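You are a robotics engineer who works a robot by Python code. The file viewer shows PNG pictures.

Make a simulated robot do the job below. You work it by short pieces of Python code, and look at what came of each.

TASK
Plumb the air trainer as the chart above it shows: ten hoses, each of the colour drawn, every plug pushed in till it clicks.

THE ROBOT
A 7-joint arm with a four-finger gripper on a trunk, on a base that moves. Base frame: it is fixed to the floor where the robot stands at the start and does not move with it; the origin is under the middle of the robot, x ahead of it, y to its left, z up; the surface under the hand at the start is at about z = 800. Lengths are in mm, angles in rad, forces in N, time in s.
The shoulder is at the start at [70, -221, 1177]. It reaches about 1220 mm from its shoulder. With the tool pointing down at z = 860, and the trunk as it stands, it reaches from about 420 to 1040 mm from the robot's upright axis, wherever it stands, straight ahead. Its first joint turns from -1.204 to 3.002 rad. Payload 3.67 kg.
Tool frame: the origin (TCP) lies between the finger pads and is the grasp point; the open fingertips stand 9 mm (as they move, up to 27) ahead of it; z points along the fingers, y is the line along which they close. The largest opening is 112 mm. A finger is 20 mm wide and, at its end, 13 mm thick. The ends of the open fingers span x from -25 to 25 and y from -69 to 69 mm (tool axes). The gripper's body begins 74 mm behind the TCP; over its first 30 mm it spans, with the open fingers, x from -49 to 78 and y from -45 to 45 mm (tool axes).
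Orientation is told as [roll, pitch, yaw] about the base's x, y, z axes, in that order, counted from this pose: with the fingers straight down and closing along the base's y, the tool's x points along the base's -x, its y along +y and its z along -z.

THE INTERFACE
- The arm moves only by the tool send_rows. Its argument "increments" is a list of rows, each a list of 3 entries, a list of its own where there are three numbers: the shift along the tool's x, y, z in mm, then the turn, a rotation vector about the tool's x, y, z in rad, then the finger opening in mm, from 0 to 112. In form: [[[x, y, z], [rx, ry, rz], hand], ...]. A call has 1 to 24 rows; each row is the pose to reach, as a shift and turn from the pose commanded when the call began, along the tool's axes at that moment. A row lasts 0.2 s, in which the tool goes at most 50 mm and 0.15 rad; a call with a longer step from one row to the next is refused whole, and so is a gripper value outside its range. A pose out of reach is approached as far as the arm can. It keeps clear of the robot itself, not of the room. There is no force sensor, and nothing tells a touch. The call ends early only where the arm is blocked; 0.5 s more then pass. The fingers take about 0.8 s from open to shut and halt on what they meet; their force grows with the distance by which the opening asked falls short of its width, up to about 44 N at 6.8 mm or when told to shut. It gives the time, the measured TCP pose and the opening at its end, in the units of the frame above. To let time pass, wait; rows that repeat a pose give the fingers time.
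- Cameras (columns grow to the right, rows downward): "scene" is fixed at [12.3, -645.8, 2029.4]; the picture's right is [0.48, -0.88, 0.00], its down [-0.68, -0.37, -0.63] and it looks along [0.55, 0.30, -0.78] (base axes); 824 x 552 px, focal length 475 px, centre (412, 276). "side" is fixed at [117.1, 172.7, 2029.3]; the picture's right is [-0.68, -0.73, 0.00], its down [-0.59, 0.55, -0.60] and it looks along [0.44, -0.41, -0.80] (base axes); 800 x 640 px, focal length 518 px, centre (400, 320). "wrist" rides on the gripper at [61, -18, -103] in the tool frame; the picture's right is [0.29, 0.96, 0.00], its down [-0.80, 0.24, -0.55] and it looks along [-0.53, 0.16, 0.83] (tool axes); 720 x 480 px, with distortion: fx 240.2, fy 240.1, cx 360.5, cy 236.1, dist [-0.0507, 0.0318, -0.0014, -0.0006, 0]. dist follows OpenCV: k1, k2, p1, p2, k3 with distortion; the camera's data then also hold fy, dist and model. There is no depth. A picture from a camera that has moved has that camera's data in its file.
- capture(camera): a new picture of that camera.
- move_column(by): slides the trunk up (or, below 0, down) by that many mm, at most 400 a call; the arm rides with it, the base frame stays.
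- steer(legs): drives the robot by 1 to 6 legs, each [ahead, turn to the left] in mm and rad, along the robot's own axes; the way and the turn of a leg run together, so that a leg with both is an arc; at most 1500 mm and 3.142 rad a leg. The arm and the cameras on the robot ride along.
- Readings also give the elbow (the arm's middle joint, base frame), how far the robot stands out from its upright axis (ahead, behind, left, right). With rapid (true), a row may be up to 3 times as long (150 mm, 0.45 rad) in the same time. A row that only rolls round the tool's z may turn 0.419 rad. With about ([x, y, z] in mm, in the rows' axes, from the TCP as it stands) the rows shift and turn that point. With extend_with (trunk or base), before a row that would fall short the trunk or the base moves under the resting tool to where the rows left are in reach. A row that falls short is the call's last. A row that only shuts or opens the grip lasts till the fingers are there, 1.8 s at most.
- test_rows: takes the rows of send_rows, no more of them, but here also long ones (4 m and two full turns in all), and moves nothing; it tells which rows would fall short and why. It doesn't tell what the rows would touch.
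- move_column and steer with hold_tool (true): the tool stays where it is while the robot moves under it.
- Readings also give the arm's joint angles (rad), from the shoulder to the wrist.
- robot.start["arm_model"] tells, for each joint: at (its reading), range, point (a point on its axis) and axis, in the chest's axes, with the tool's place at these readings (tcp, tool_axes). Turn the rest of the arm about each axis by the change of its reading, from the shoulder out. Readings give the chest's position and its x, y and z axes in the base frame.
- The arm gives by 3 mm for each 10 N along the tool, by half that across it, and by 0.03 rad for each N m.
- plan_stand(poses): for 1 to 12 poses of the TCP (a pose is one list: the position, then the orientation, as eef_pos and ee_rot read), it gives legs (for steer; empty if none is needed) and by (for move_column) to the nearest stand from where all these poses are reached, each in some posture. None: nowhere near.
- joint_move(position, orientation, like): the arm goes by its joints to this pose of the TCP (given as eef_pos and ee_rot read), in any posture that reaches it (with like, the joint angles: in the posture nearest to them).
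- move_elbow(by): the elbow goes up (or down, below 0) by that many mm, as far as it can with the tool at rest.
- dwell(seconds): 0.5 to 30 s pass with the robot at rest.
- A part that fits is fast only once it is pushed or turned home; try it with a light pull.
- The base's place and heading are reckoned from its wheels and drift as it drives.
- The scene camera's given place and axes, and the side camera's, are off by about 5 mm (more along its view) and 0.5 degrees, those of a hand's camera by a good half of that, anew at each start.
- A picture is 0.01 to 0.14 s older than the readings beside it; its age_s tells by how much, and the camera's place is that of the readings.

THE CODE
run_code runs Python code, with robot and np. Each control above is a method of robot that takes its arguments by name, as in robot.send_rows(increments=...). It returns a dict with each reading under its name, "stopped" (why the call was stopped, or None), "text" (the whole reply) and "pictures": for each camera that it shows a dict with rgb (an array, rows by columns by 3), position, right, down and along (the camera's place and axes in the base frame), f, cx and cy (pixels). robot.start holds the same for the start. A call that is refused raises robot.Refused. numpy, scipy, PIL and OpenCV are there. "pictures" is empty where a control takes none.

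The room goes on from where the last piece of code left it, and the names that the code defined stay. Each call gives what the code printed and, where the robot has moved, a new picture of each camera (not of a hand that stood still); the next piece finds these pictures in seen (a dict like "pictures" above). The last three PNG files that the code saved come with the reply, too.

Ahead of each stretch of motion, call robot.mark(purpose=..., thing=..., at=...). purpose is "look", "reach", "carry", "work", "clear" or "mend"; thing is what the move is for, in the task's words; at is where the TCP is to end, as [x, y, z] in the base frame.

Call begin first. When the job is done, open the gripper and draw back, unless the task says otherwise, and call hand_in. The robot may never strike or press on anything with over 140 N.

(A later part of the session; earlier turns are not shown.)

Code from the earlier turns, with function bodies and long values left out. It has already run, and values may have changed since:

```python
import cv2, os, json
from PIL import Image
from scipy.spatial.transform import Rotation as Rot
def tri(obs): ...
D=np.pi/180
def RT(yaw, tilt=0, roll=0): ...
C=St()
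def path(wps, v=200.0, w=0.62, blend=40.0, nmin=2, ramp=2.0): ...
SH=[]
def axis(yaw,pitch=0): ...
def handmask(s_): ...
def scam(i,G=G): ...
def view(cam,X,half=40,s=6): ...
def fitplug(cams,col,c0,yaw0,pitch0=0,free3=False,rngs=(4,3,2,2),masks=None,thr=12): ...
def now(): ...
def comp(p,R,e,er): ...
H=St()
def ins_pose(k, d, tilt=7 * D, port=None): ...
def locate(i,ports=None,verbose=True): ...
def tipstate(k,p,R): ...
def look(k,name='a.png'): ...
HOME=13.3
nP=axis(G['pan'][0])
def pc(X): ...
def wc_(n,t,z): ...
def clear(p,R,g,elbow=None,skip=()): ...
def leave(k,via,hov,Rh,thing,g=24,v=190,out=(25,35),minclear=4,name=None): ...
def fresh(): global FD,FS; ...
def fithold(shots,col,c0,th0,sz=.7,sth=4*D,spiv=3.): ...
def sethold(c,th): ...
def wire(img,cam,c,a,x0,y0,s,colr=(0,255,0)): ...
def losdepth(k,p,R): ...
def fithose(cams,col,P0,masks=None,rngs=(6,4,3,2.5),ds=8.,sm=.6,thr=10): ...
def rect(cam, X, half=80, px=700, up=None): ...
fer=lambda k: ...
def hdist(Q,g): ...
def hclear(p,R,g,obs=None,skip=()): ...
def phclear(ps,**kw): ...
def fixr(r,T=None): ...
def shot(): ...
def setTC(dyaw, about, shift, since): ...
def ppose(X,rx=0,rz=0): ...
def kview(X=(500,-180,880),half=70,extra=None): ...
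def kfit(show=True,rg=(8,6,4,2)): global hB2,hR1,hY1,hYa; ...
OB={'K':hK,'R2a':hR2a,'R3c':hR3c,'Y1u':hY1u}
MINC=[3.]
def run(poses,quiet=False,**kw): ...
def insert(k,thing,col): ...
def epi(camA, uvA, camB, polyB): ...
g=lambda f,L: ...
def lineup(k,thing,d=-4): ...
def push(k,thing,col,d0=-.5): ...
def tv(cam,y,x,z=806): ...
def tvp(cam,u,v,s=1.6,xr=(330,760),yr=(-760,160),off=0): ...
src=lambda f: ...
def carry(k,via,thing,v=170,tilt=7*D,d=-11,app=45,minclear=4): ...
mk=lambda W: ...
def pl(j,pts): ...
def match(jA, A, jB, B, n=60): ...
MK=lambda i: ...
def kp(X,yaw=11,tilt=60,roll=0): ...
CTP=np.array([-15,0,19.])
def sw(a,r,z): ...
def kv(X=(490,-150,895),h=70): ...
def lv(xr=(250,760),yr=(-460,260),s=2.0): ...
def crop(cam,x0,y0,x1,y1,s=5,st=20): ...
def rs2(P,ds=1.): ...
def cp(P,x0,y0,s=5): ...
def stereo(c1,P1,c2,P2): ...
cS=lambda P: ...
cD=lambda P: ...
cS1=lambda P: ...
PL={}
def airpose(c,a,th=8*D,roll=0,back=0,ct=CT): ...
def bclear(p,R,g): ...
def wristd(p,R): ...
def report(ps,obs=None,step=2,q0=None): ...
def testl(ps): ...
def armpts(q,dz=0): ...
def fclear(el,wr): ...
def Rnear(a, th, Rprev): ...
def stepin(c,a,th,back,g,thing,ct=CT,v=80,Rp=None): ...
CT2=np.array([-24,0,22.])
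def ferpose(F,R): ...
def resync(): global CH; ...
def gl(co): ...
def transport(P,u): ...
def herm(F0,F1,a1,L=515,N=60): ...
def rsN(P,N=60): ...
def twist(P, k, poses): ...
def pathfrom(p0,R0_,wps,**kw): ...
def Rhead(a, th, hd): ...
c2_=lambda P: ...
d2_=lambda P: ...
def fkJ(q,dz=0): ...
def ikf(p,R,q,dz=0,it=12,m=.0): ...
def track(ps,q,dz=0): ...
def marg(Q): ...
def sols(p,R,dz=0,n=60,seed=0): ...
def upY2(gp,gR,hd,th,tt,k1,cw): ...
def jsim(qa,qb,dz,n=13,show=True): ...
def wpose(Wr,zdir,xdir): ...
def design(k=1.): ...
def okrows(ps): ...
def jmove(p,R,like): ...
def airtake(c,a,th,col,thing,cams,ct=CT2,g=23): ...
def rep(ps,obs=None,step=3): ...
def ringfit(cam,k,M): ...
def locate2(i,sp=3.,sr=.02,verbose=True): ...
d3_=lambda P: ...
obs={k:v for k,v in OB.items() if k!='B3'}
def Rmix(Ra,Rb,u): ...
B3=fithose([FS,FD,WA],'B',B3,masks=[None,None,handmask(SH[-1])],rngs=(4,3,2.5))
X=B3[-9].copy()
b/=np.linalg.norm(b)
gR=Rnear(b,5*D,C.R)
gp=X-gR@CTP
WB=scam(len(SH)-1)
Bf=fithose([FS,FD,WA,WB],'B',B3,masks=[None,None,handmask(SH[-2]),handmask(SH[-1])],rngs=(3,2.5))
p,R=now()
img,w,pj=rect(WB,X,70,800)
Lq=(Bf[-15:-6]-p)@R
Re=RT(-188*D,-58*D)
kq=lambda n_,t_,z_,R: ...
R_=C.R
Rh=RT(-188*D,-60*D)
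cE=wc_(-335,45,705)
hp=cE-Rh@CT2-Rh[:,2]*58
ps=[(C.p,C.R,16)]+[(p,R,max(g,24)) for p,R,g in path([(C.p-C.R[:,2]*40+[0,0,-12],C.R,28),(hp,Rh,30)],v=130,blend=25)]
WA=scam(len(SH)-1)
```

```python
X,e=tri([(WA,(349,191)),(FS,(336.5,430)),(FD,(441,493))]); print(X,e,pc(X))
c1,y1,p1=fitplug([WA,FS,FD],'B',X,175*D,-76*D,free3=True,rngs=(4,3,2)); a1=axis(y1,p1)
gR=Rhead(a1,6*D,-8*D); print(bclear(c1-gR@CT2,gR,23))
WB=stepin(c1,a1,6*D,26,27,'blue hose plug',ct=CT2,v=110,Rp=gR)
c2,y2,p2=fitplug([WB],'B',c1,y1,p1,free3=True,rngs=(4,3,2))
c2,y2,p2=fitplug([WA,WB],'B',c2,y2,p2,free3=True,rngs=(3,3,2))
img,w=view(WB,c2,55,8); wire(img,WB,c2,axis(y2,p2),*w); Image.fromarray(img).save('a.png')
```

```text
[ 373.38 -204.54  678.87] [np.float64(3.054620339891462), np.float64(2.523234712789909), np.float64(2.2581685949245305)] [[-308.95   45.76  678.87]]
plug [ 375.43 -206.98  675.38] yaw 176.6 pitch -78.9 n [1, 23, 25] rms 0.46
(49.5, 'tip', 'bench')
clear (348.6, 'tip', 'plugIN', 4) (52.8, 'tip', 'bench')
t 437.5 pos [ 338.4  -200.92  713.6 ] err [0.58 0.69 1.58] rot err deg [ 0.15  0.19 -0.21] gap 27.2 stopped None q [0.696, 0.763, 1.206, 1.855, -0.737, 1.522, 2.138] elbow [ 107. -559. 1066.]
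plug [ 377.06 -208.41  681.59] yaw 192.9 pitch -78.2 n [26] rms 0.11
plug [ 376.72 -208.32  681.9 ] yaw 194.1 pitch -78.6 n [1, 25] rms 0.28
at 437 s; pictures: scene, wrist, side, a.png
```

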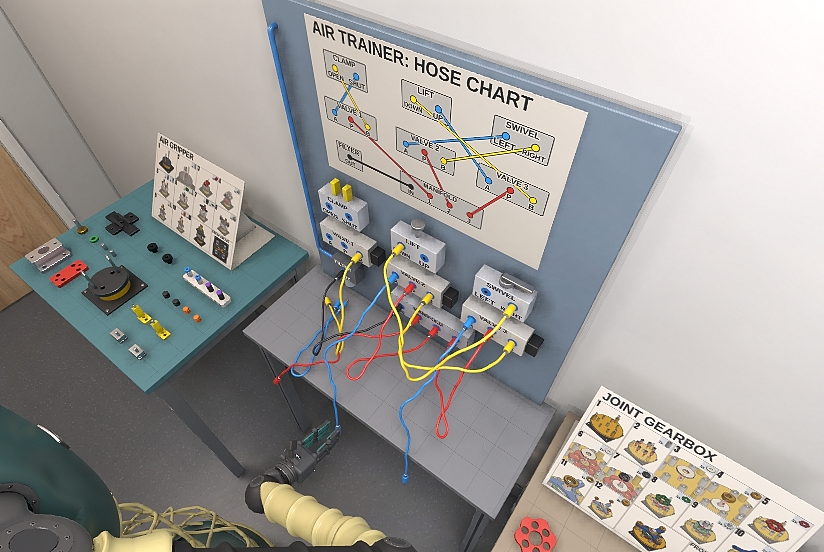

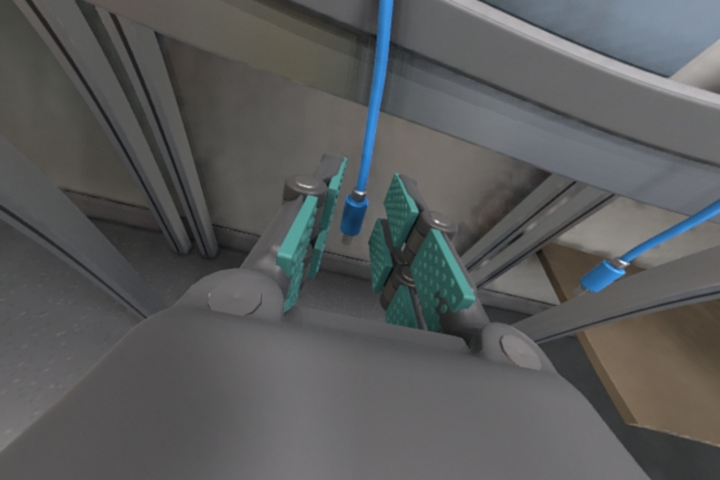

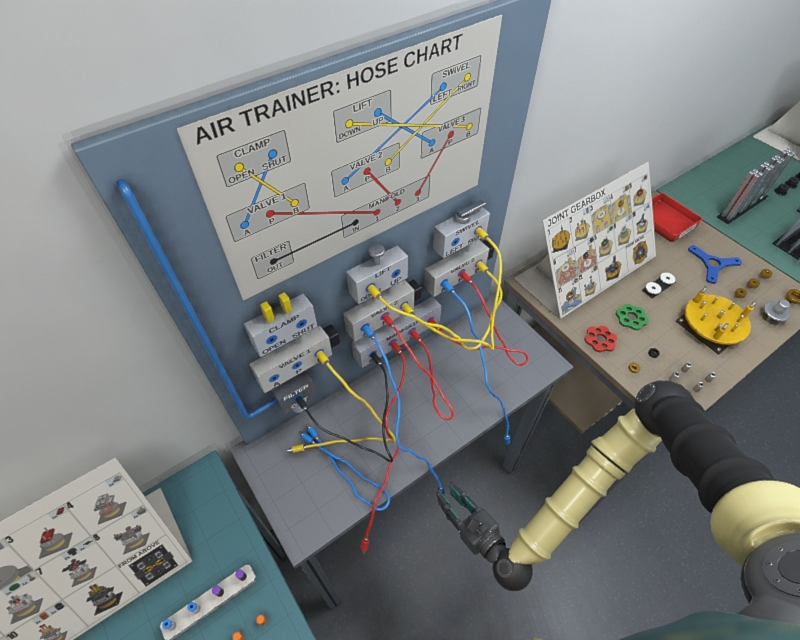

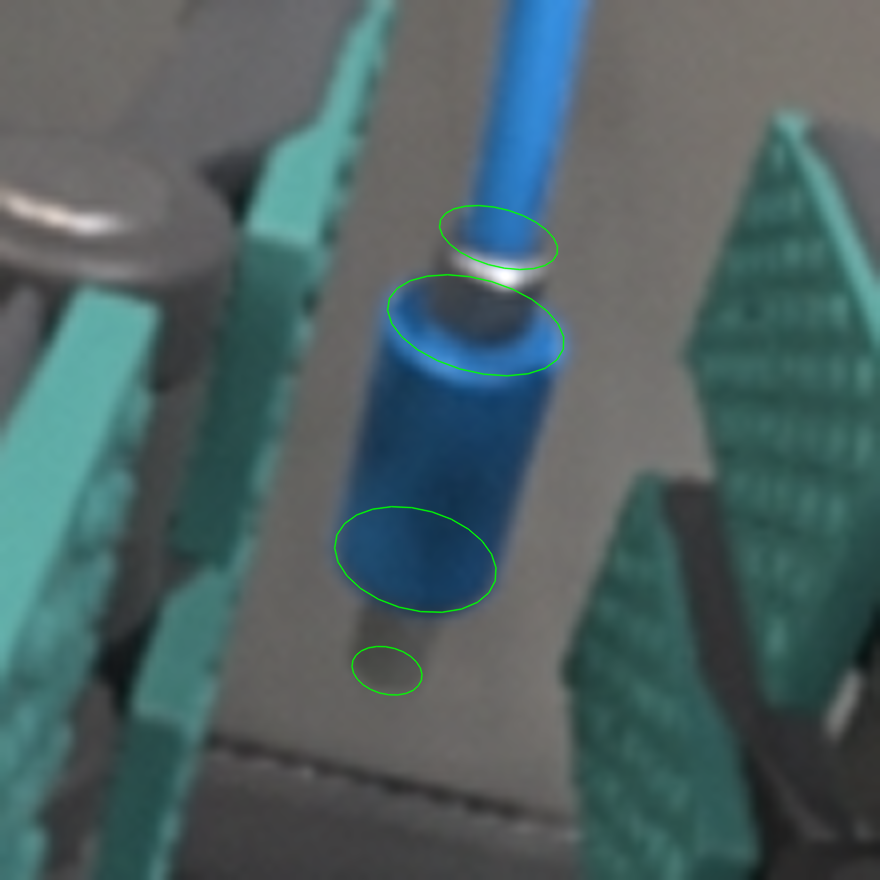

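```python
shot(); WB2=scam(len(SH)-1); fresh()
fitplug([WA],'B',c2,y2,p2,free3=True,rngs=(7,4,3,2))
c3,y3,p3=fitplug([WB2],'B',c2,y2,p2,free3=True,rngs=(3,3,2))
fitplug([WB2,FS,FD],'B',c3,y3,p3,free3=True,rngs=(3,3,2))
```

```text
plug [ 373.3  -213.91  687.29] yaw 172.0 pitch -356.2 n [26] rms 0.50
plug [ 376.74 -208.31  681.9 ] yaw 196.4 pitch -79.3 n [25] rms 0.10
plug [ 377.07 -208.47  681.63] yaw 199.7 pitch -79.9 n [25, 21, 26] rms 0.60
at 437 s; pictures: none, as the robot has not moved
```

```python
airtake(np.array([376.9,-208.4,681.8]),axis(197*D,-79.4*D),6*D,'B','blue hose plug',[WB2],ct=CT2)
```

```text
clear (328.5, 'tip', 'plugIN', 3) (41.6, 'tip', 'bench')
t 438.8 pos [ 362.12 -204.23  711.3 ] err [-0.67  0.28  0.95] rot err deg [ 0.05 -0.25 -0.07] gap 23.1 stopped None q [0.723, 0.744, 1.199, 1.806, -0.737, 1.511, 2.098] elbow [ 121. -548. 1066.]
plug [ 376.53 -208.34  681.98] yaw -156.4 pitch -80.7 n [26, 25] rms 0.22
before closing, in tool [-23.89   0.13  21.95] [-0.99  0.    0.11]
t 439.5 pos [ 363.71 -203.12  711.3 ] err [0.92 1.39 0.95] rot err deg [ 0.05 -0.13 -0.24] gap 16.2 stopped None q [0.724, 0.745, 1.199, 1.808, -0.737, 1.51, 2.098] elbow [ 119. -552. 1068.]
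held [-24.26   0.    21.42] 6.599817246042512
in hand [-24.24  21.49] angle 7.7 [ 1.25 -1.61  0.18 -0.05  0.43  0.01]
at 440 s; pictures: scene, wrist, side, a.png
```

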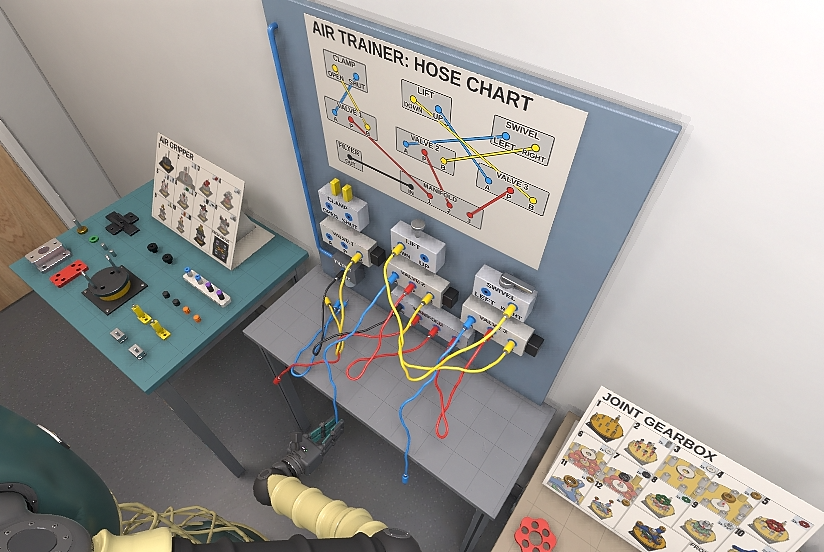

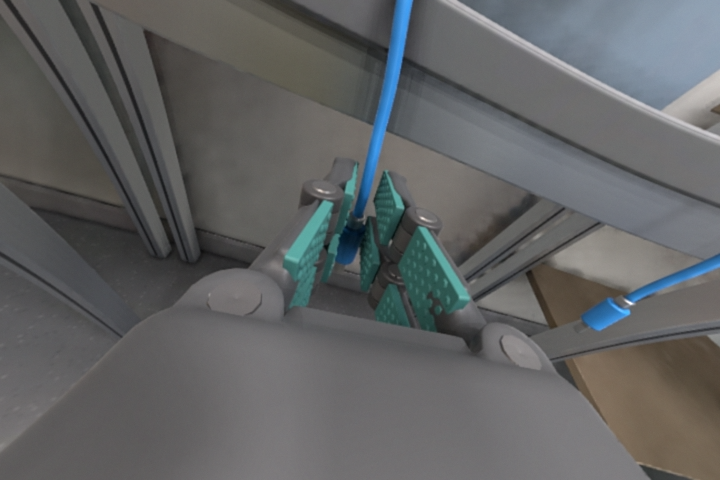

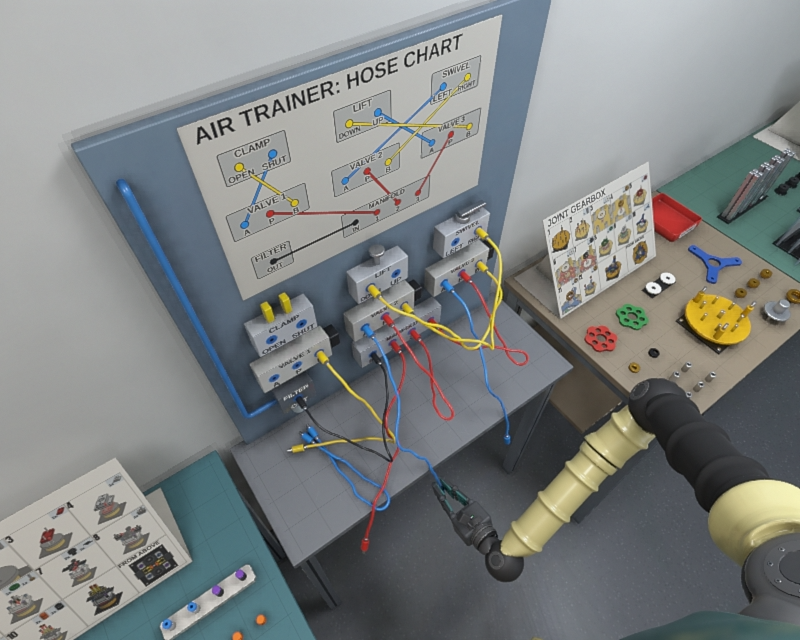

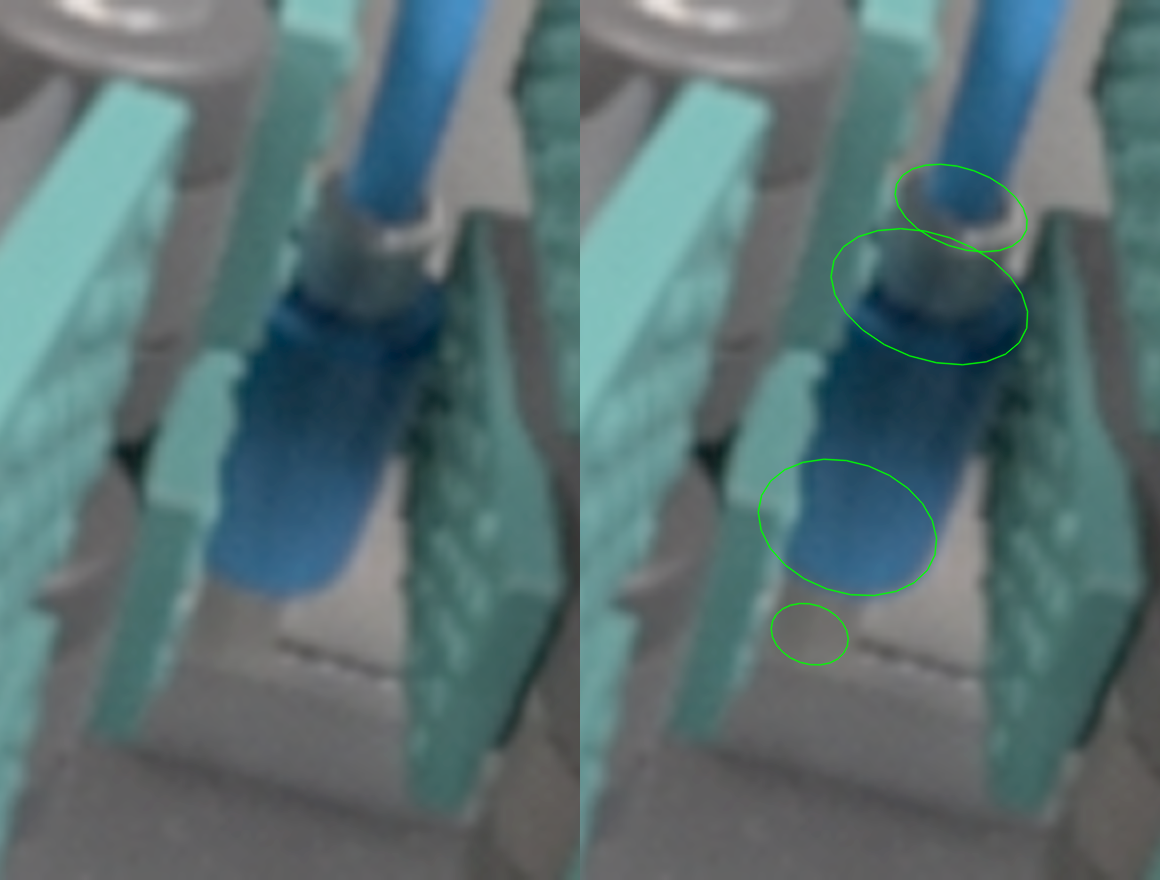

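```python
sethold(np.array([-24.2,0,21.5]),7.2*D); tl=8.6*D
print(pc(C.p+C.R@(H.c-H.a*21)))
via=[ferpose(wc_(-338,48,770),RT(-183*D,-55*D)),ferpose(wc_(-358,55,900),RT(-178*D,-15*D)),ferpose(wc_(-352,60,1090),RT(-165*D,6*D)),ferpose(wc_(-325,10,1232),RT(-130*D,8*D)),ferpose(wc_(-240,-155,1248),RT(-65*D,6*D))]
p,R=ins_pose('LEFT',-11,tl)
ps=path([(q,Rq,6) for q,Rq in via]+[(p-nP*45+[0,0,5],R,6),(p,R,6)],v=190,w=.68)
obs={k:v for k,v in OB.items() if k!='B3'}
Q=rep(ps,obs); ok=okrows(ps); print(hclear(*ins_pose('LEFT',13,tl),24,obs=obs),clear(*ins_pose('LEFT',13,tl),24))
print([round(np.linalg.norm(q+Rq@(H.c-H.a*21)-fer('2A'))) for q,Rq,g in ps])
```

```text
[[-302.17   43.91  702.07]]
[ 337. -199.  774.] [ 0.83  0.89  1.22  2.09 -0.44  1.36  1.96] 0.0 [ 114. -605. 1129.] (92.2, 'tip', 'R1') (31.9, 'tip', 'bench')
[ 328. -193.  853.] [1.04 0.98 1.27 2.28 0.2  1.27 1.68] 0.0 [ 132. -635. 1208.] (102.1, 'tip', 'R1') (61.1, 'tip', 'bench')
[ 326. -189.  937.] [1.27 1.   1.34 2.31 0.88 1.3  1.39] 0.0 [ 158. -640. 1278.] (78.3, 'prox', 'R2') (126.4, 'tip', 'bench')
[ 333. -185. 1048.] [1.46 0.98 1.43 2.29 1.36 1.44 1.13] 0.0 [ 178. -635. 1339.] (90.5, 'tip', 'R2') (226.8, 'tip', 'bench')
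[ 343. -199. 1152.] [1.61 0.97 1.52 2.24 1.65 1.62 0.81] 0.0 [ 184. -632. 1388.] (159.6, 'tip', 'R2') (324.9, 'tip', 'bench')
[ 356. -233. 1239.] [1.71 1.01 1.58 2.2  1.76 1.76 0.35] 0.0 [ 168. -643. 1423.] (189.6, 'tip', 'Y3') (410.9, 'tip', 'bench')
[ 376. -292. 1256.] [ 1.72  1.1   1.61  2.17  1.71  1.8  -0.18] 0.0 [ 129. -669. 1420.] (156.8, 'tip', 'Y2') (426.9, 'tip', 'bench')
[ 396. -354. 1261.] [ 1.72  1.19  1.62  2.12  1.64  1.79 -0.72] 0.0 [  86. -692. 1413.] (137.4, 'tip', 'Y2') (432.9, 'tip', 'bench')
[ 421. -410. 1263.] [ 1.71  1.26  1.63  2.05  1.59  1.75 -1.27] 0.0 [  55. -706. 1407.] (125.9, 'tip', 'Y2') (435.0, 'tip', 'bench')
[ 470. -436. 1246.] [ 1.68  1.24  1.62  1.95  1.54  1.67 -1.76] 0.0 [  63. -703. 1401.] (81.6, 'tip', 'Y2') (416.9, 'tip', 'bench')
[ 520. -462. 1227.] [ 1.65  1.21  1.61  1.82  1.51  1.58 -2.26] 0.0 [  77. -697. 1396.] (44.5, 'tip', 'Y2') (398.2, 'tip', 'bench')
[ 582. -477. 1216.] [ 1.63  1.13  1.61  1.65  1.51  1.53 -2.49] 0.0 [ 116. -678. 1394.] (35.3, 'tip', 'Y2') (386.4, 'tip', 'bench')
rows 36 margin 0.2 max step 0.24 panel (37.7, 'tip', 'top', 35) hose (31.7, 'tip', 'Y2', 34) bench (25.0, 'tip', 'bench')
every row is in reach
(35.0, 'knuckle', 'Y2') (13.5, 'tip', 'top')
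[452, 441, 430, 418, 405, 392, 381, 370, 357, 342, 330, 321, 317, 315, 314, 316, 322, 328, 329, 326, 324, 324, 325, 327, 332, 336, 335, 327, 318, 311, 304, 299, 295, 291, 284, 282]
at 440 s; pictures: scene, wrist, side
```

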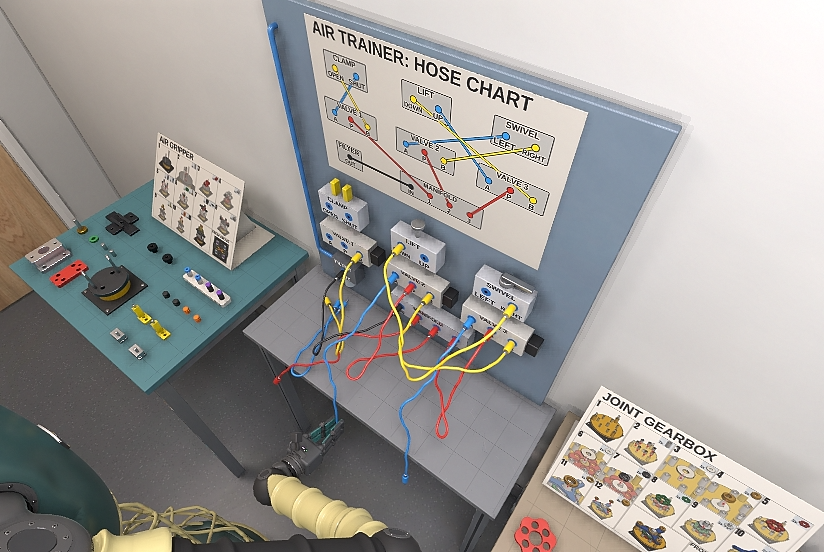

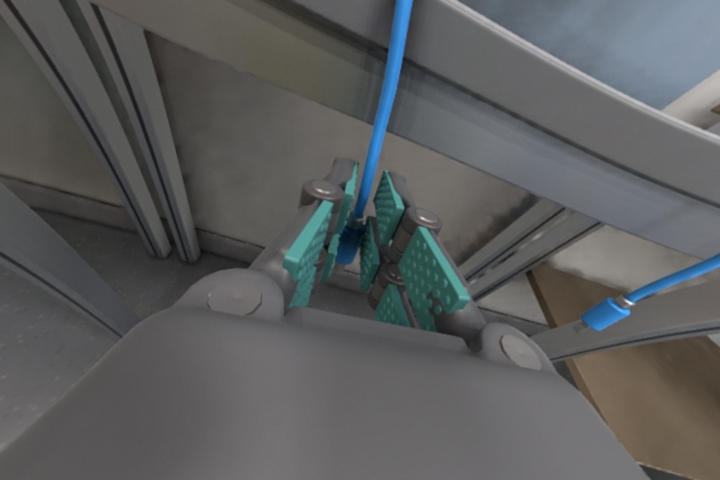

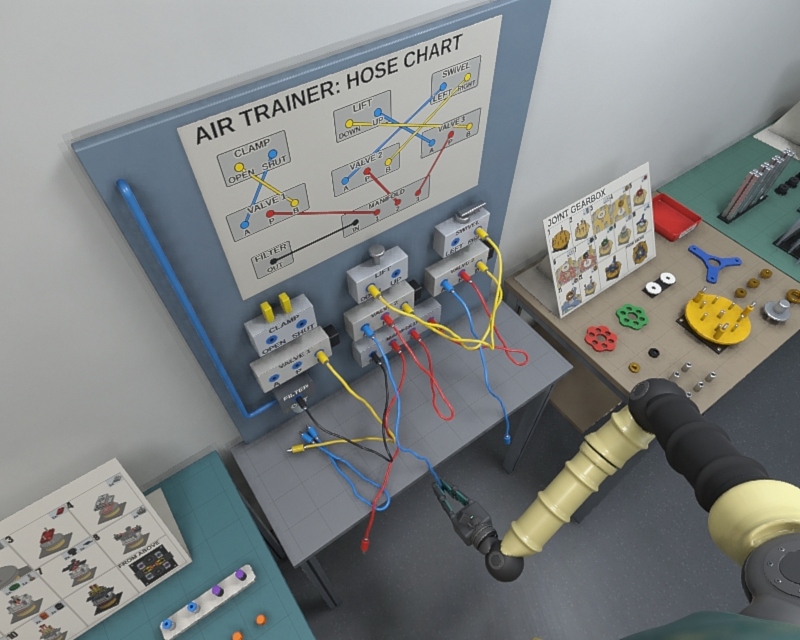

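```python
def arrive(k,ps,thing,col,tl):
    robot.mark(purpose='carry',thing=thing,at=ps[-1][0].tolist())
    run(ps); shot(); i=len(SH)-1; p,R=locate(i); tipstate(k,p,R); look(k)
    H.e=p-C.p; H.er=Rot.from_matrix(R@C.R.T).as_rotvec(); H.tilt=tl
    return fithold([i],col,H.c.copy(),H.th,sz=.7,sth=3*D)
fh=arrive('LEFT',ps,'blue hose plug','B',tl)
```

```text
t 444.9 pos [ 393.61 -353.   1259.6 ] err [-2.13  0.73 -1.8 ] rot err deg [ 0.03 -0.25 -0.18] gap 16.2 stopped None q [1.717, 1.189, 1.625, 2.129, 1.642, 1.791, -0.716] elbow [  86. -694. 1411.]
t 448.0 pos [ 581.11 -476.95 1216.2 ] err [-1.32 -0.03  0.67] rot err deg [0.02 0.12 0.17] gap 16.2 stopped None q [1.604, 1.129, 1.623, 1.649, 1.501, 1.534, -2.496] elbow [ 114. -678. 1396.]
locate [-0.06 -0.16 -0.37] [-0.08  0.13 -0.21] bias 0.14 [('1A', 11), ('1P', 28), ('1B', 21), ('OUT', 10), ('DOWN', 20), ('2A', 22), ('2P', 19), ('2B', 10), ('LEFT', 14), ('3B', 19)] rms 0.37
tip vs LEFT depth -11.7 left 0.1 up -0.7 | axis left -0.1 up 1.2 deg
in hand [-23.99  21.56] angle 7.7 [ 0.33 -0.42  0.05  0.    0.17  0.07]
at 448 s; pictures: scene, wrist, side, a.png
```

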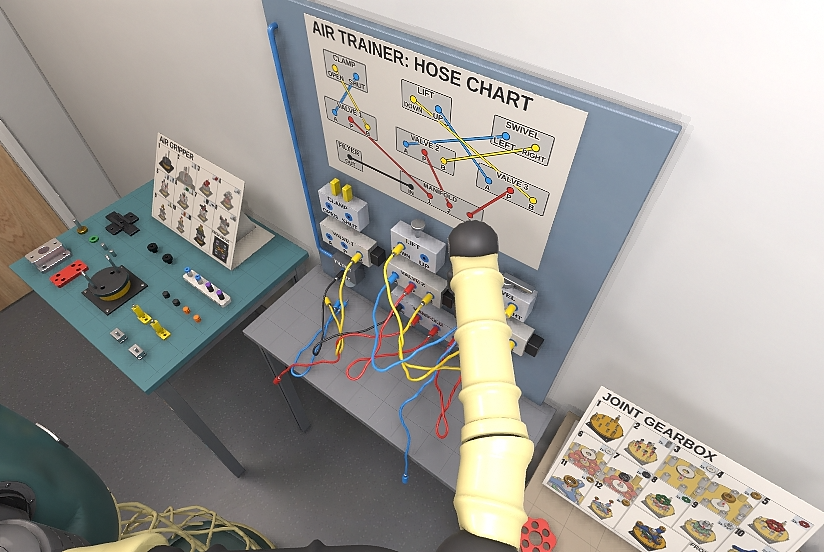

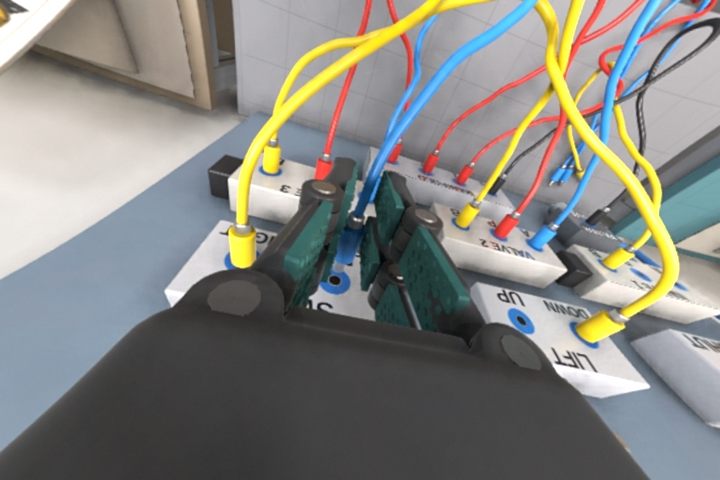

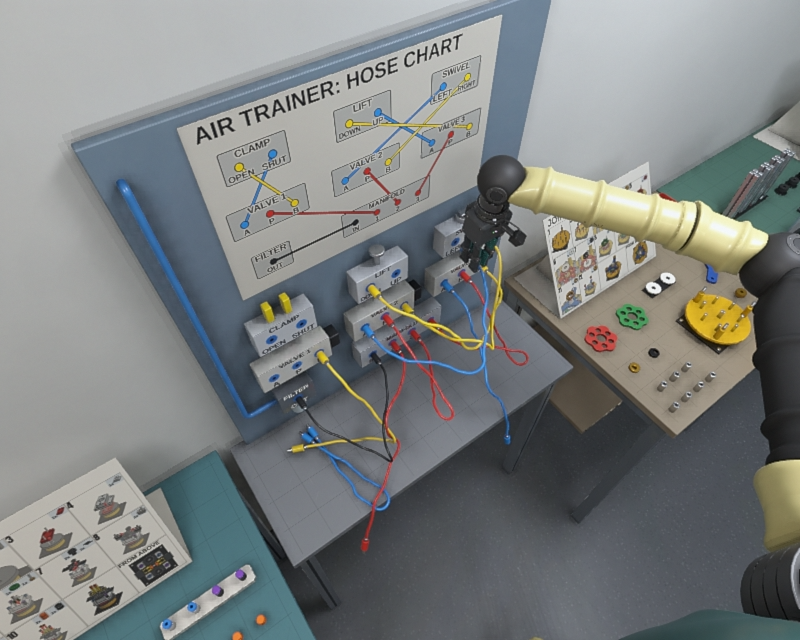

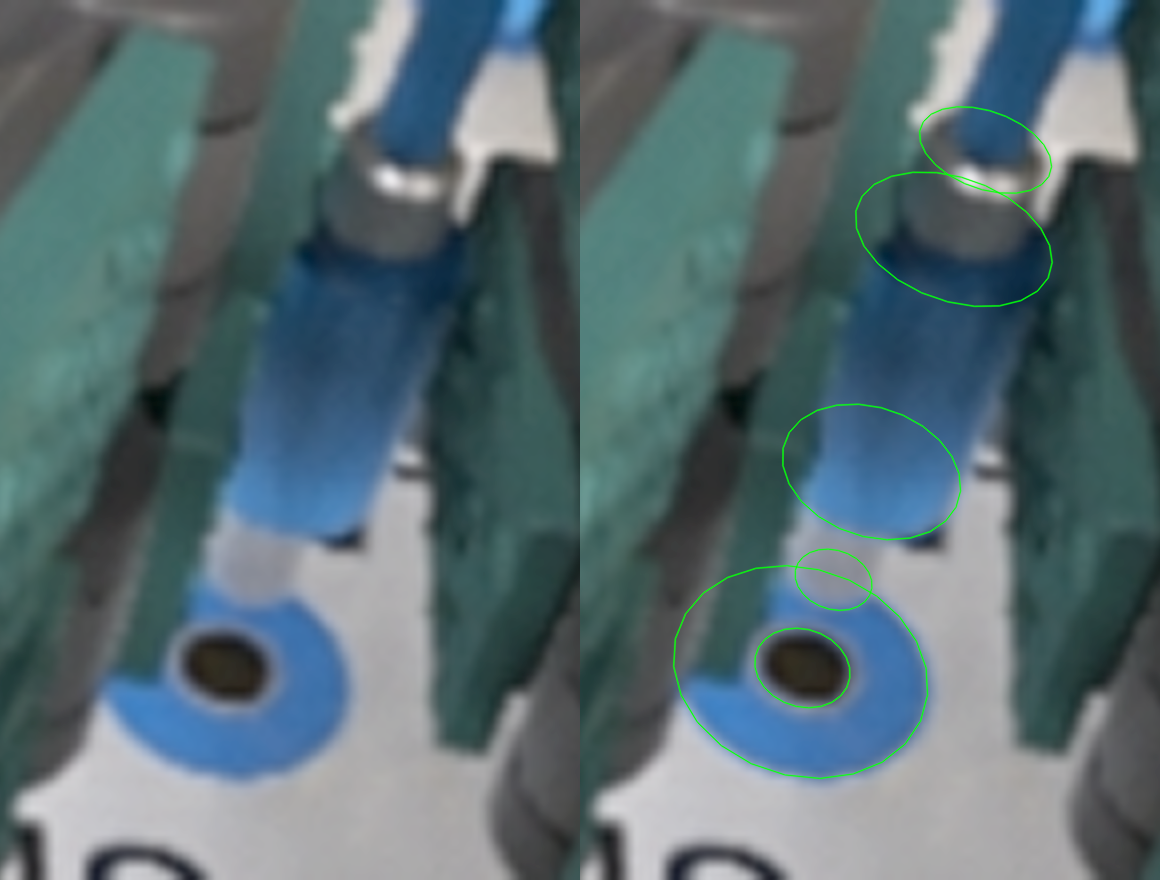

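```python
def push2(k,thing,col,d0=-8):
    robot.mark(purpose='work',thing=thing,at=ins_pose(k,HOME,H.tilt)[0].tolist())
    MINC[0]=0.
    try: run([(*comp(*ins_pose(k,d,H.tilt),H.e,H.er),H.g) for d in(-8,-4,-.5,3,6,9) if d>=d0],quiet=True)
    finally: MINC[0]=3.
    shot(); i=len(SH)-1; p,R=locate(i,verbose=False); tipstate(k,p,R); l=losdepth(k,p,R); print('los',l)
    if l<6.6: look(k); print('STUCK?'); return
    push(k,thing,col,10)
sethold(*fh); H.tilt=9.0*D
push2('LEFT','blue hose plug into SWIVEL LEFT','B')
```

```text
tip vs LEFT depth 8.1 left 0.5 up -0.2 | axis left 0.2 up 1.3 deg
los 7.812780017226601
tip vs LEFT depth 13.9 left 0.6 up 0.1 | axis left 0.0 up 0.8 deg
tip vs LEFT depth 13.8 left 0.7 up 0.2 | axis left -0.0 up 1.6 deg
holds 13.92 13.79 los 13.99 13.97 gap 16.2
at 452 s; pictures: scene, wrist, side, a.png
```

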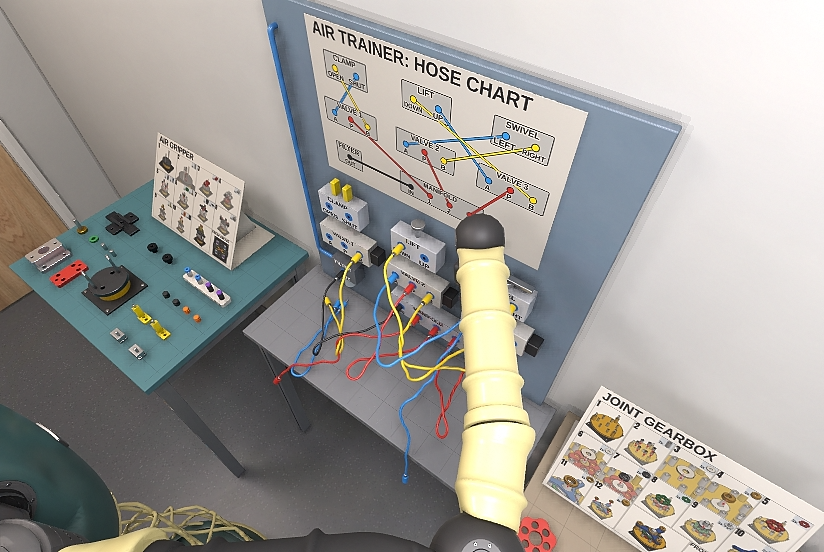

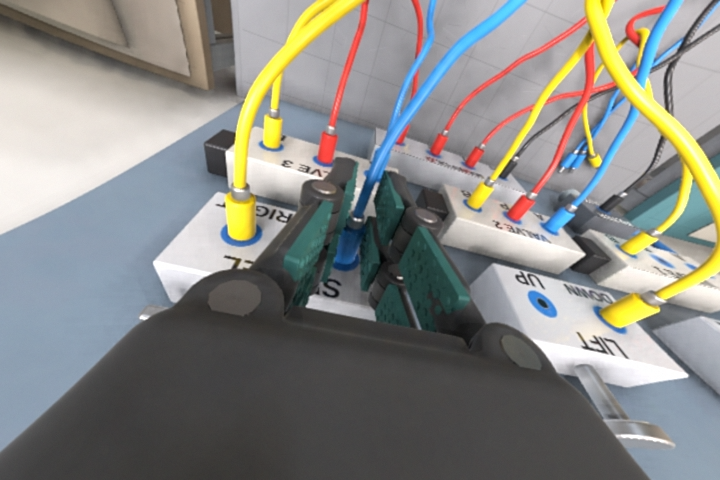

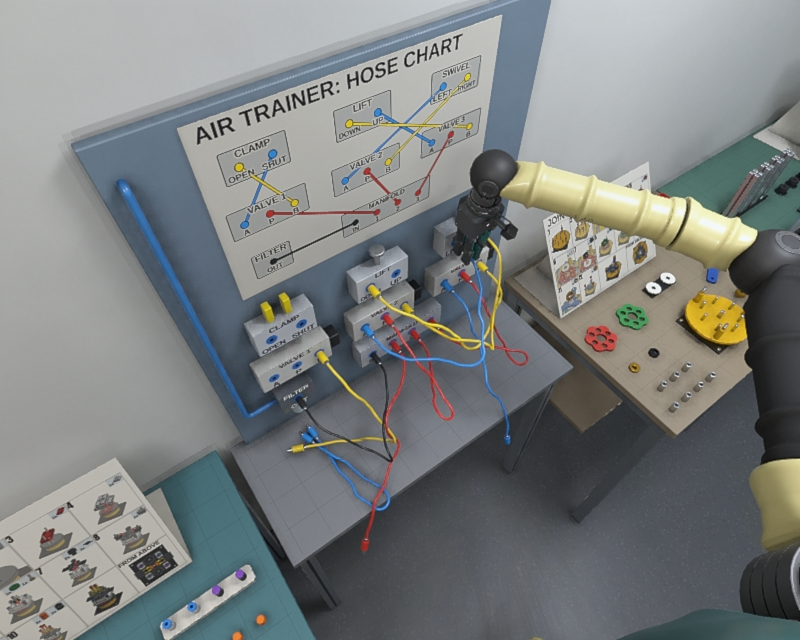

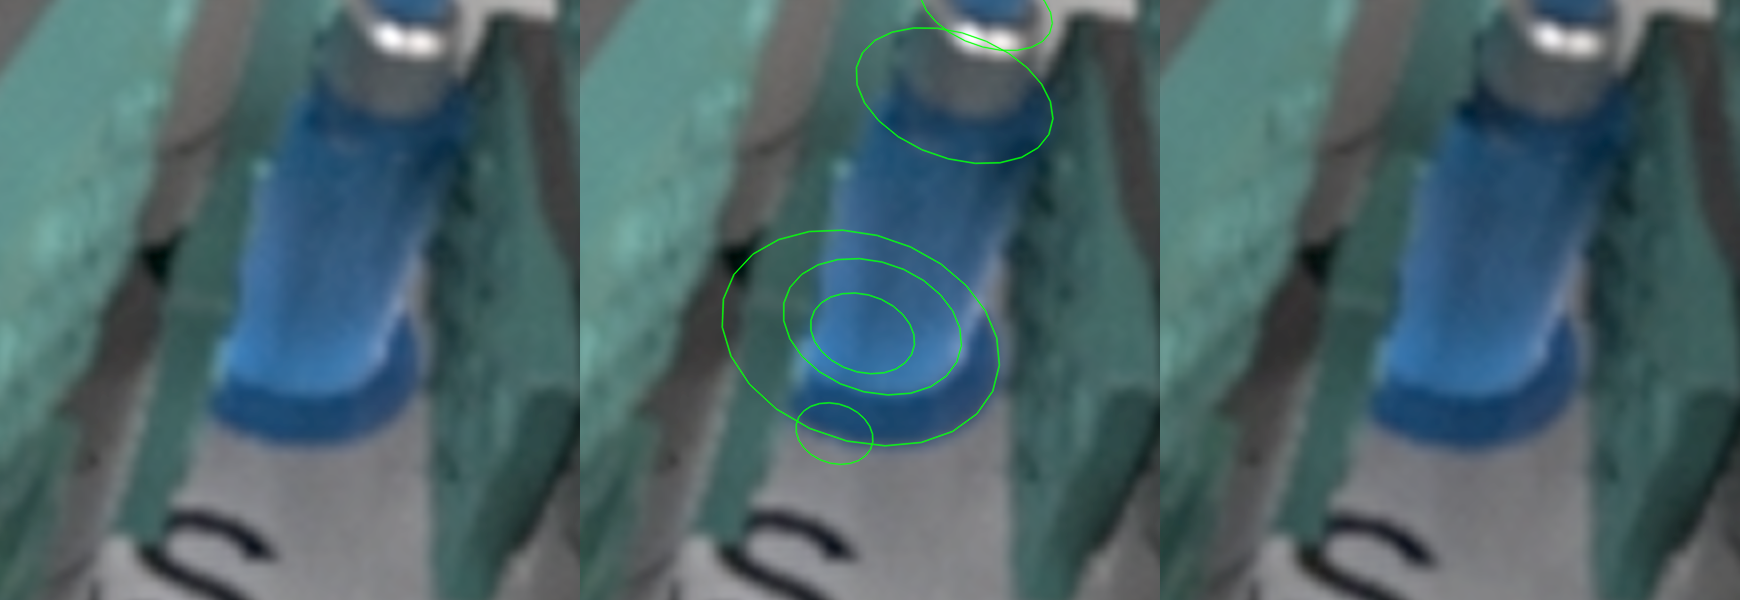

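```python
fresh(); WL=scam(len(SH)-1); hmL=handmask(SH[-1])
Image.fromarray(np.hstack([crop(FS,350,250,500,400,5),crop(FD,350,250,500,400,5)])).save('a.png')
```

```text
at 452 s; pictures: a.png
```

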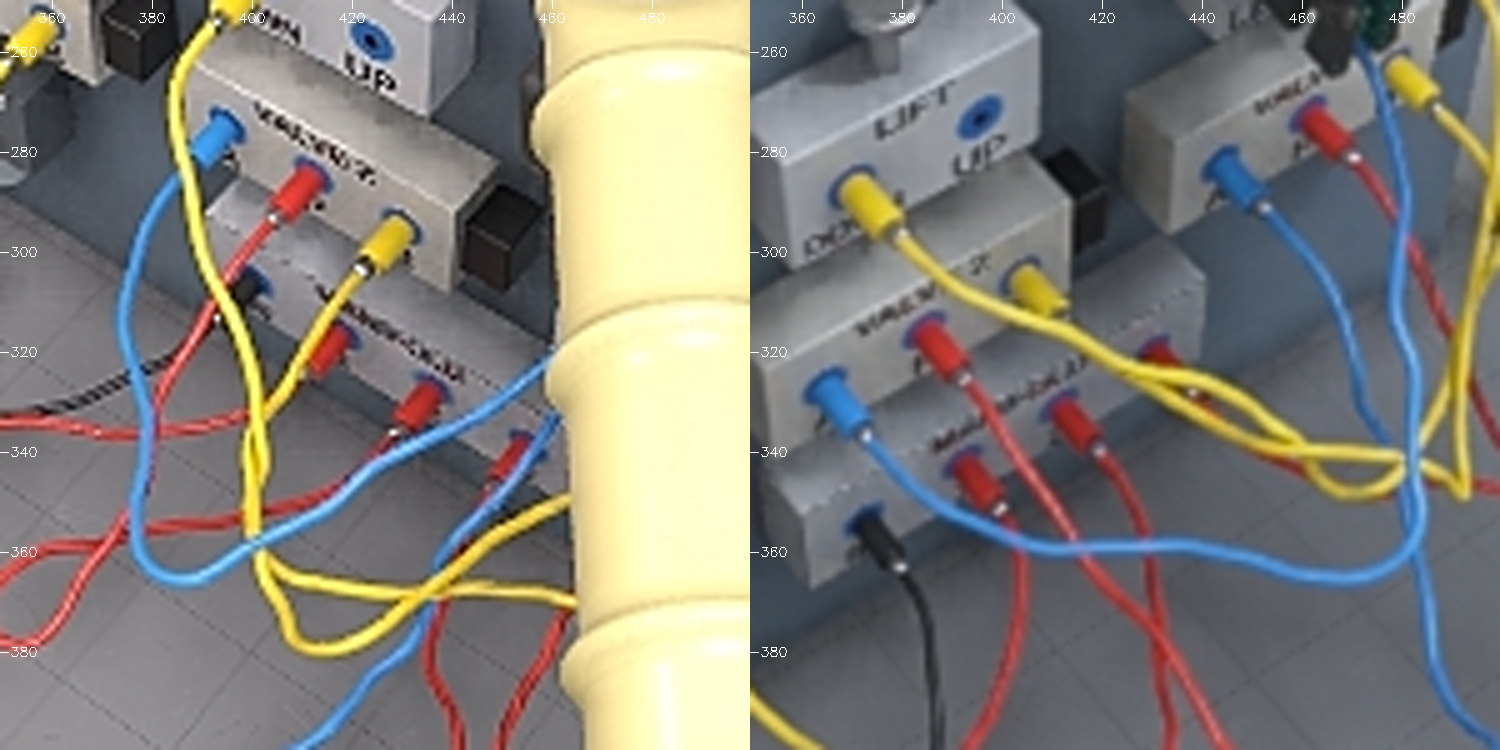

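```python
e_=lambda P: cp(P,350,250); f_=lambda P: cp(np.array(P)-[750,0],350,250)
B3=stereo(FS,e_([(188,168),(150,220),(125,310),(143,400),(137,520),(155,570),(190,578),(255,545),(330,505),(385,457),(470,415),(548,360)]),FD,f_([(868,437),(930,503),(1010,540),(1100,548),(1200,548),(1290,572),(1360,577),(1410,548),(1416,480),(1412,370),(1397,300),(1405,190),(1385,110)]))
B3=fithose([FS,FD,WL],'B',np.r_[B3,[fer('LEFT')]],masks=[None,None,hmL],rngs=(4,3)); print(np.round(pc(B3[::5])).astype(int).tolist()); OB['B3']=B3
OB['Y3']=fithose([FS,FD,WL],'Y',OB['Y3'],masks=[None,None,hmL],rngs=(3,2.5))
c,yw,pt=PL['B2']; a=axis(yw,pt)
gR=Rhead(a,6*D,-35*D); gp=c-gR@CT2; hp=gp-gR[:,2]*55
via=[(wc_(-215,-200,1265),RT(-45*D,5*D)),(wc_(-335,-190,1180),RT(-105*D,3*D)),(wc_(-365,-180,960),RT(-165*D,-8*D)),(wc_(-385,-168,800),Rmix(RT(-195*D,-10*D),gR,.55))]
ps=path([(C.p-nP*25+[0,0,35],C.R,24)]+[(q,R,27) for q,R in via]+[(hp,gR,27)],v=190); Q=rep(ps[2:],OB); okrows(ps)
tl=8.5*D; pe,Re=ins_pose('UP',-11,tl)
up=[ferpose(wc_(-335,-195,770),RT(-205*D,-52*D)),ferpose(wc_(-358,-185,900),RT(-190*D,-15*D)),ferpose(wc_(-358,-165,1090),RT(-165*D,5*D)),ferpose(wc_(-335,-130,1225),RT(-115*D,8*D)),ferpose(wc_(-235,-70,1255),RT(-55*D,6*D))]
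pu=pathfrom(gp,gR,[(q,Rq,6) for q,Rq in up]+[(pe-nP*45+[0,0,10],Re,6),(pe,Re,6)],v=190,w=.68); Q2,E2=track(pu,Q[-1]); print(E2.max(),marg(Q2),Q2[-1],phclear(pu,obs={k:v for k,v in OB.items() if k!='B2'}),twist(OB['B2'],'3A',[(gp,gR,6)]+pu))
```

```text
hose B N 65 seen [57, 62, 36] len 513
[[-34, 55, 1073], [-74, 50, 1069], [-110, 33, 1067], [-139, 6, 1070], [-165, -24, 1077], [-197, -46, 1082], [-226, -73, 1087], [-220, -105, 1100], [-191, -126, 1119], [-159, -143, 1136], [-131, -164, 1156], [-102, -183, 1175], [-68, -194, 1192]]
hose Y N 66 seen [52, 61, 32] len 519
[ 522. -470. 1257.] [ 1.67  1.21  1.63  1.79  1.54  1.64 -2.17] 0.0 [  80. -695. 1403.] (46.1, 'tip', 'B3') (426.3, 'tip', 'bench')
[ 444. -461. 1262.] [ 1.69  1.3   1.64  1.96  1.58  1.72 -1.73] 0.0 [  35. -713. 1402.] (87.1, 'tip', 'B3') (433.2, 'tip', 'bench')
[ 397. -452. 1238.] [ 1.67  1.36  1.62  2.07  1.59  1.71 -1.31] 0.0 [   6. -723. 1395.] (102.9, 'tip', 'Y2') (409.1, 'tip', 'bench')
[ 356. -443. 1208.] [ 1.65  1.41  1.6   2.16  1.59  1.69 -0.91] 0.0 [ -20. -730. 1388.] (107.1, 'tip', 'B3') (379.9, 'tip', 'bench')
[ 318. -435. 1173.] [ 1.61  1.46  1.57  2.24  1.57  1.64 -0.51] 0.0 [ -46. -735. 1382.] (112.5, 'tip', 'B3') (346.1, 'tip', 'bench')
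[ 307. -430. 1101.] [ 1.51  1.5   1.5   2.28  1.46  1.46 -0.15] 0.0 [ -65. -739. 1372.] (102.4, 'tip', 'Y2') (276.6, 'tip', 'bench')
[ 297. -425. 1025.] [1.41 1.51 1.41 2.28 1.31 1.26 0.24] 0.0 [ -73. -739. 1362.] (93.3, 'cam', 'B3') (204.7, 'tip', 'bench')
[ 287. -420.  951.] [1.31 1.49 1.33 2.28 1.08 1.09 0.68] 0.0 [ -68. -738. 1351.] (91.3, 'cam', 'B3') (139.1, 'tip', 'bench')
[ 280. -414.  887.] [1.16 1.44 1.24 2.32 0.47 1.04 1.3 ] 0.0 [ -47. -733. 1325.] (83.6, 'tip', 'B2') (94.5, 'tip', 'bench')
[ 273. -409.  822.] [ 0.97  1.28  1.19  2.26 -0.02  1.26  1.86] 0.0 [   3. -711. 1265.] (67.7, 'tip', 'B2') (64.7, 'tip', 'bench')
[ 283. -404.  765.] [ 0.82  1.09  1.16  2.08 -0.34  1.57  2.14] 0.0 [  51. -667. 1182.] (52.5, 'tip', 'B2') (51.0, 'tip', 'bench')
[ 298. -401.  725.] [ 0.73  0.93  1.16  1.87 -0.51  1.78  2.25] 0.0 [  76. -620. 1117.] (41.7, 'tip', 'B2') (49.6, 'tip', 'bench')
rows 35 margin 0.19 max step 0.22 panel (43.0, 'tip', 'plugLEFT', 0) hose (34.0, 'tip', 'B3', 0) bench (47.2, 'tip', 'bench')
every row is in reach
0.08143113714613213 0.2028152671957406 [ 1.64  0.93  1.58  1.7   1.51  1.54 -2.24] (15.2, 'tip', 'Y3', 35) [  9. 259.]
at 452 s; pictures: scene, wrist, side
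```

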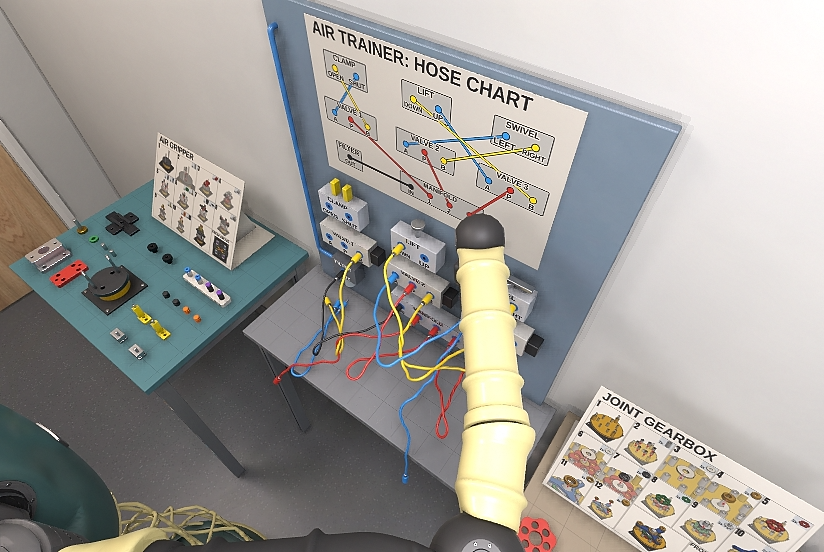

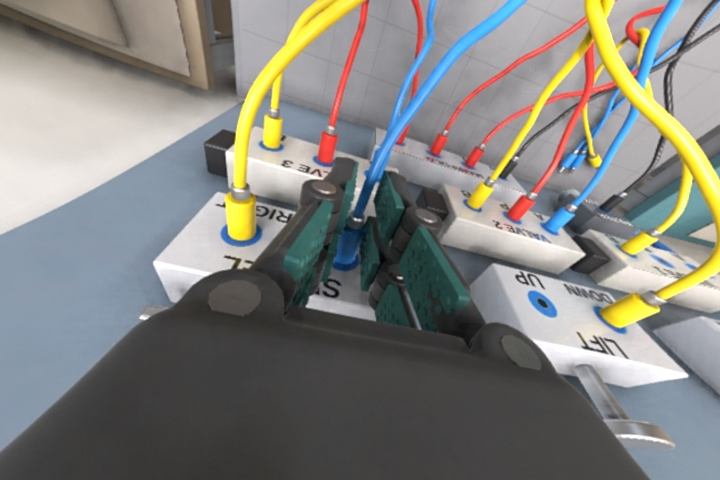

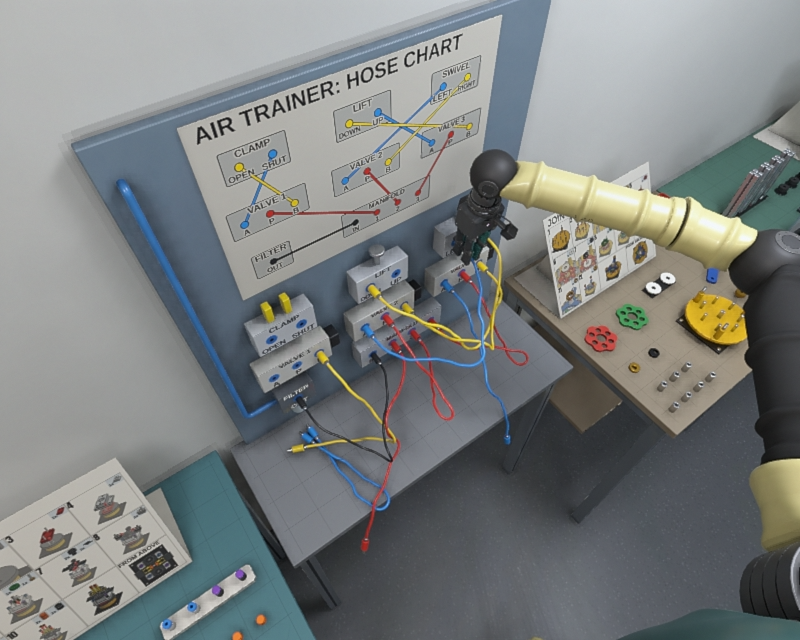

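```python
leave('LEFT',via,hp,gR,'blue hose plug',g=27)
WA=scam(len(SH)-1)
c1,y1,p1=fitplug([WA],'B',c,yw,pt,free3=True,rngs=(7,4,3,2)); a1=axis(y1,p1); assert np.linalg.norm(c1-c)<8 and a1@a>.97
WB=stepin(c1,a1,6*D,24,26,'blue hose plug',ct=CT2)
c2,y2,p2=fitplug([WB],'B',c1,y1,p1,free3=True,rngs=(4,3,2))
c2,y2,p2=fitplug([WA,WB],'B',c2,y2,p2,free3=True,rngs=(3,3,2))
img,w=view(WB,c2,55,8); wire(img,WB,c2,axis(y2,p2),*w); Image.fromarray(img).save('a.png')
```

```text
37 clearance (52.1, 'tip', 'plugRIGHT', 0)
t 457.8 pos [ 290.78 -420.31  972.1 ] err [ 0.49  1.65 -2.85] rot err deg [ 0.2   0.17 -0.03] gap 27.1 stopped None q [1.436, 1.489, 1.257, 2.271, 1.19, 1.134, 0.531] elbow [ -64. -738. 1361.]
t 460.7 pos [ 298.91 -401.58  724.1 ] err [ 0.79 -0.21 -0.66] rot err deg [ 0.13 -0.08 -0.2 ] gap 27.1 stopped None q [0.71, 0.925, 1.175, 1.854, -0.522, 1.77, 2.253] elbow [  72. -616. 1118.]
plug [ 351.31 -442.92  683.18] yaw -164.7 pitch -78.5 n [25] rms 0.08
clear (330.9, 'tip', 'plugM3', 3) (41.0, 'tip', 'bench')
t 462.1 pos [ 322.47 -418.29  717.  ] err [ 0.85 -1.02 -0.14] rot err deg [ 0.04  0.22 -0.12] gap 26.6 stopped None q [0.728, 0.92, 1.178, 1.796, -0.515, 1.731, 2.26] elbow [  81. -614. 1119.]
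plug [ 352.2  -443.54  683.08] yaw -168.7 pitch -77.7 n [25] rms 0.14
plug [ 352.54 -444.07  682.21] yaw -172.8 pitch -76.9 n [25, 25] rms 0.23
at 462 s; pictures: scene, wrist, side, a.png
```

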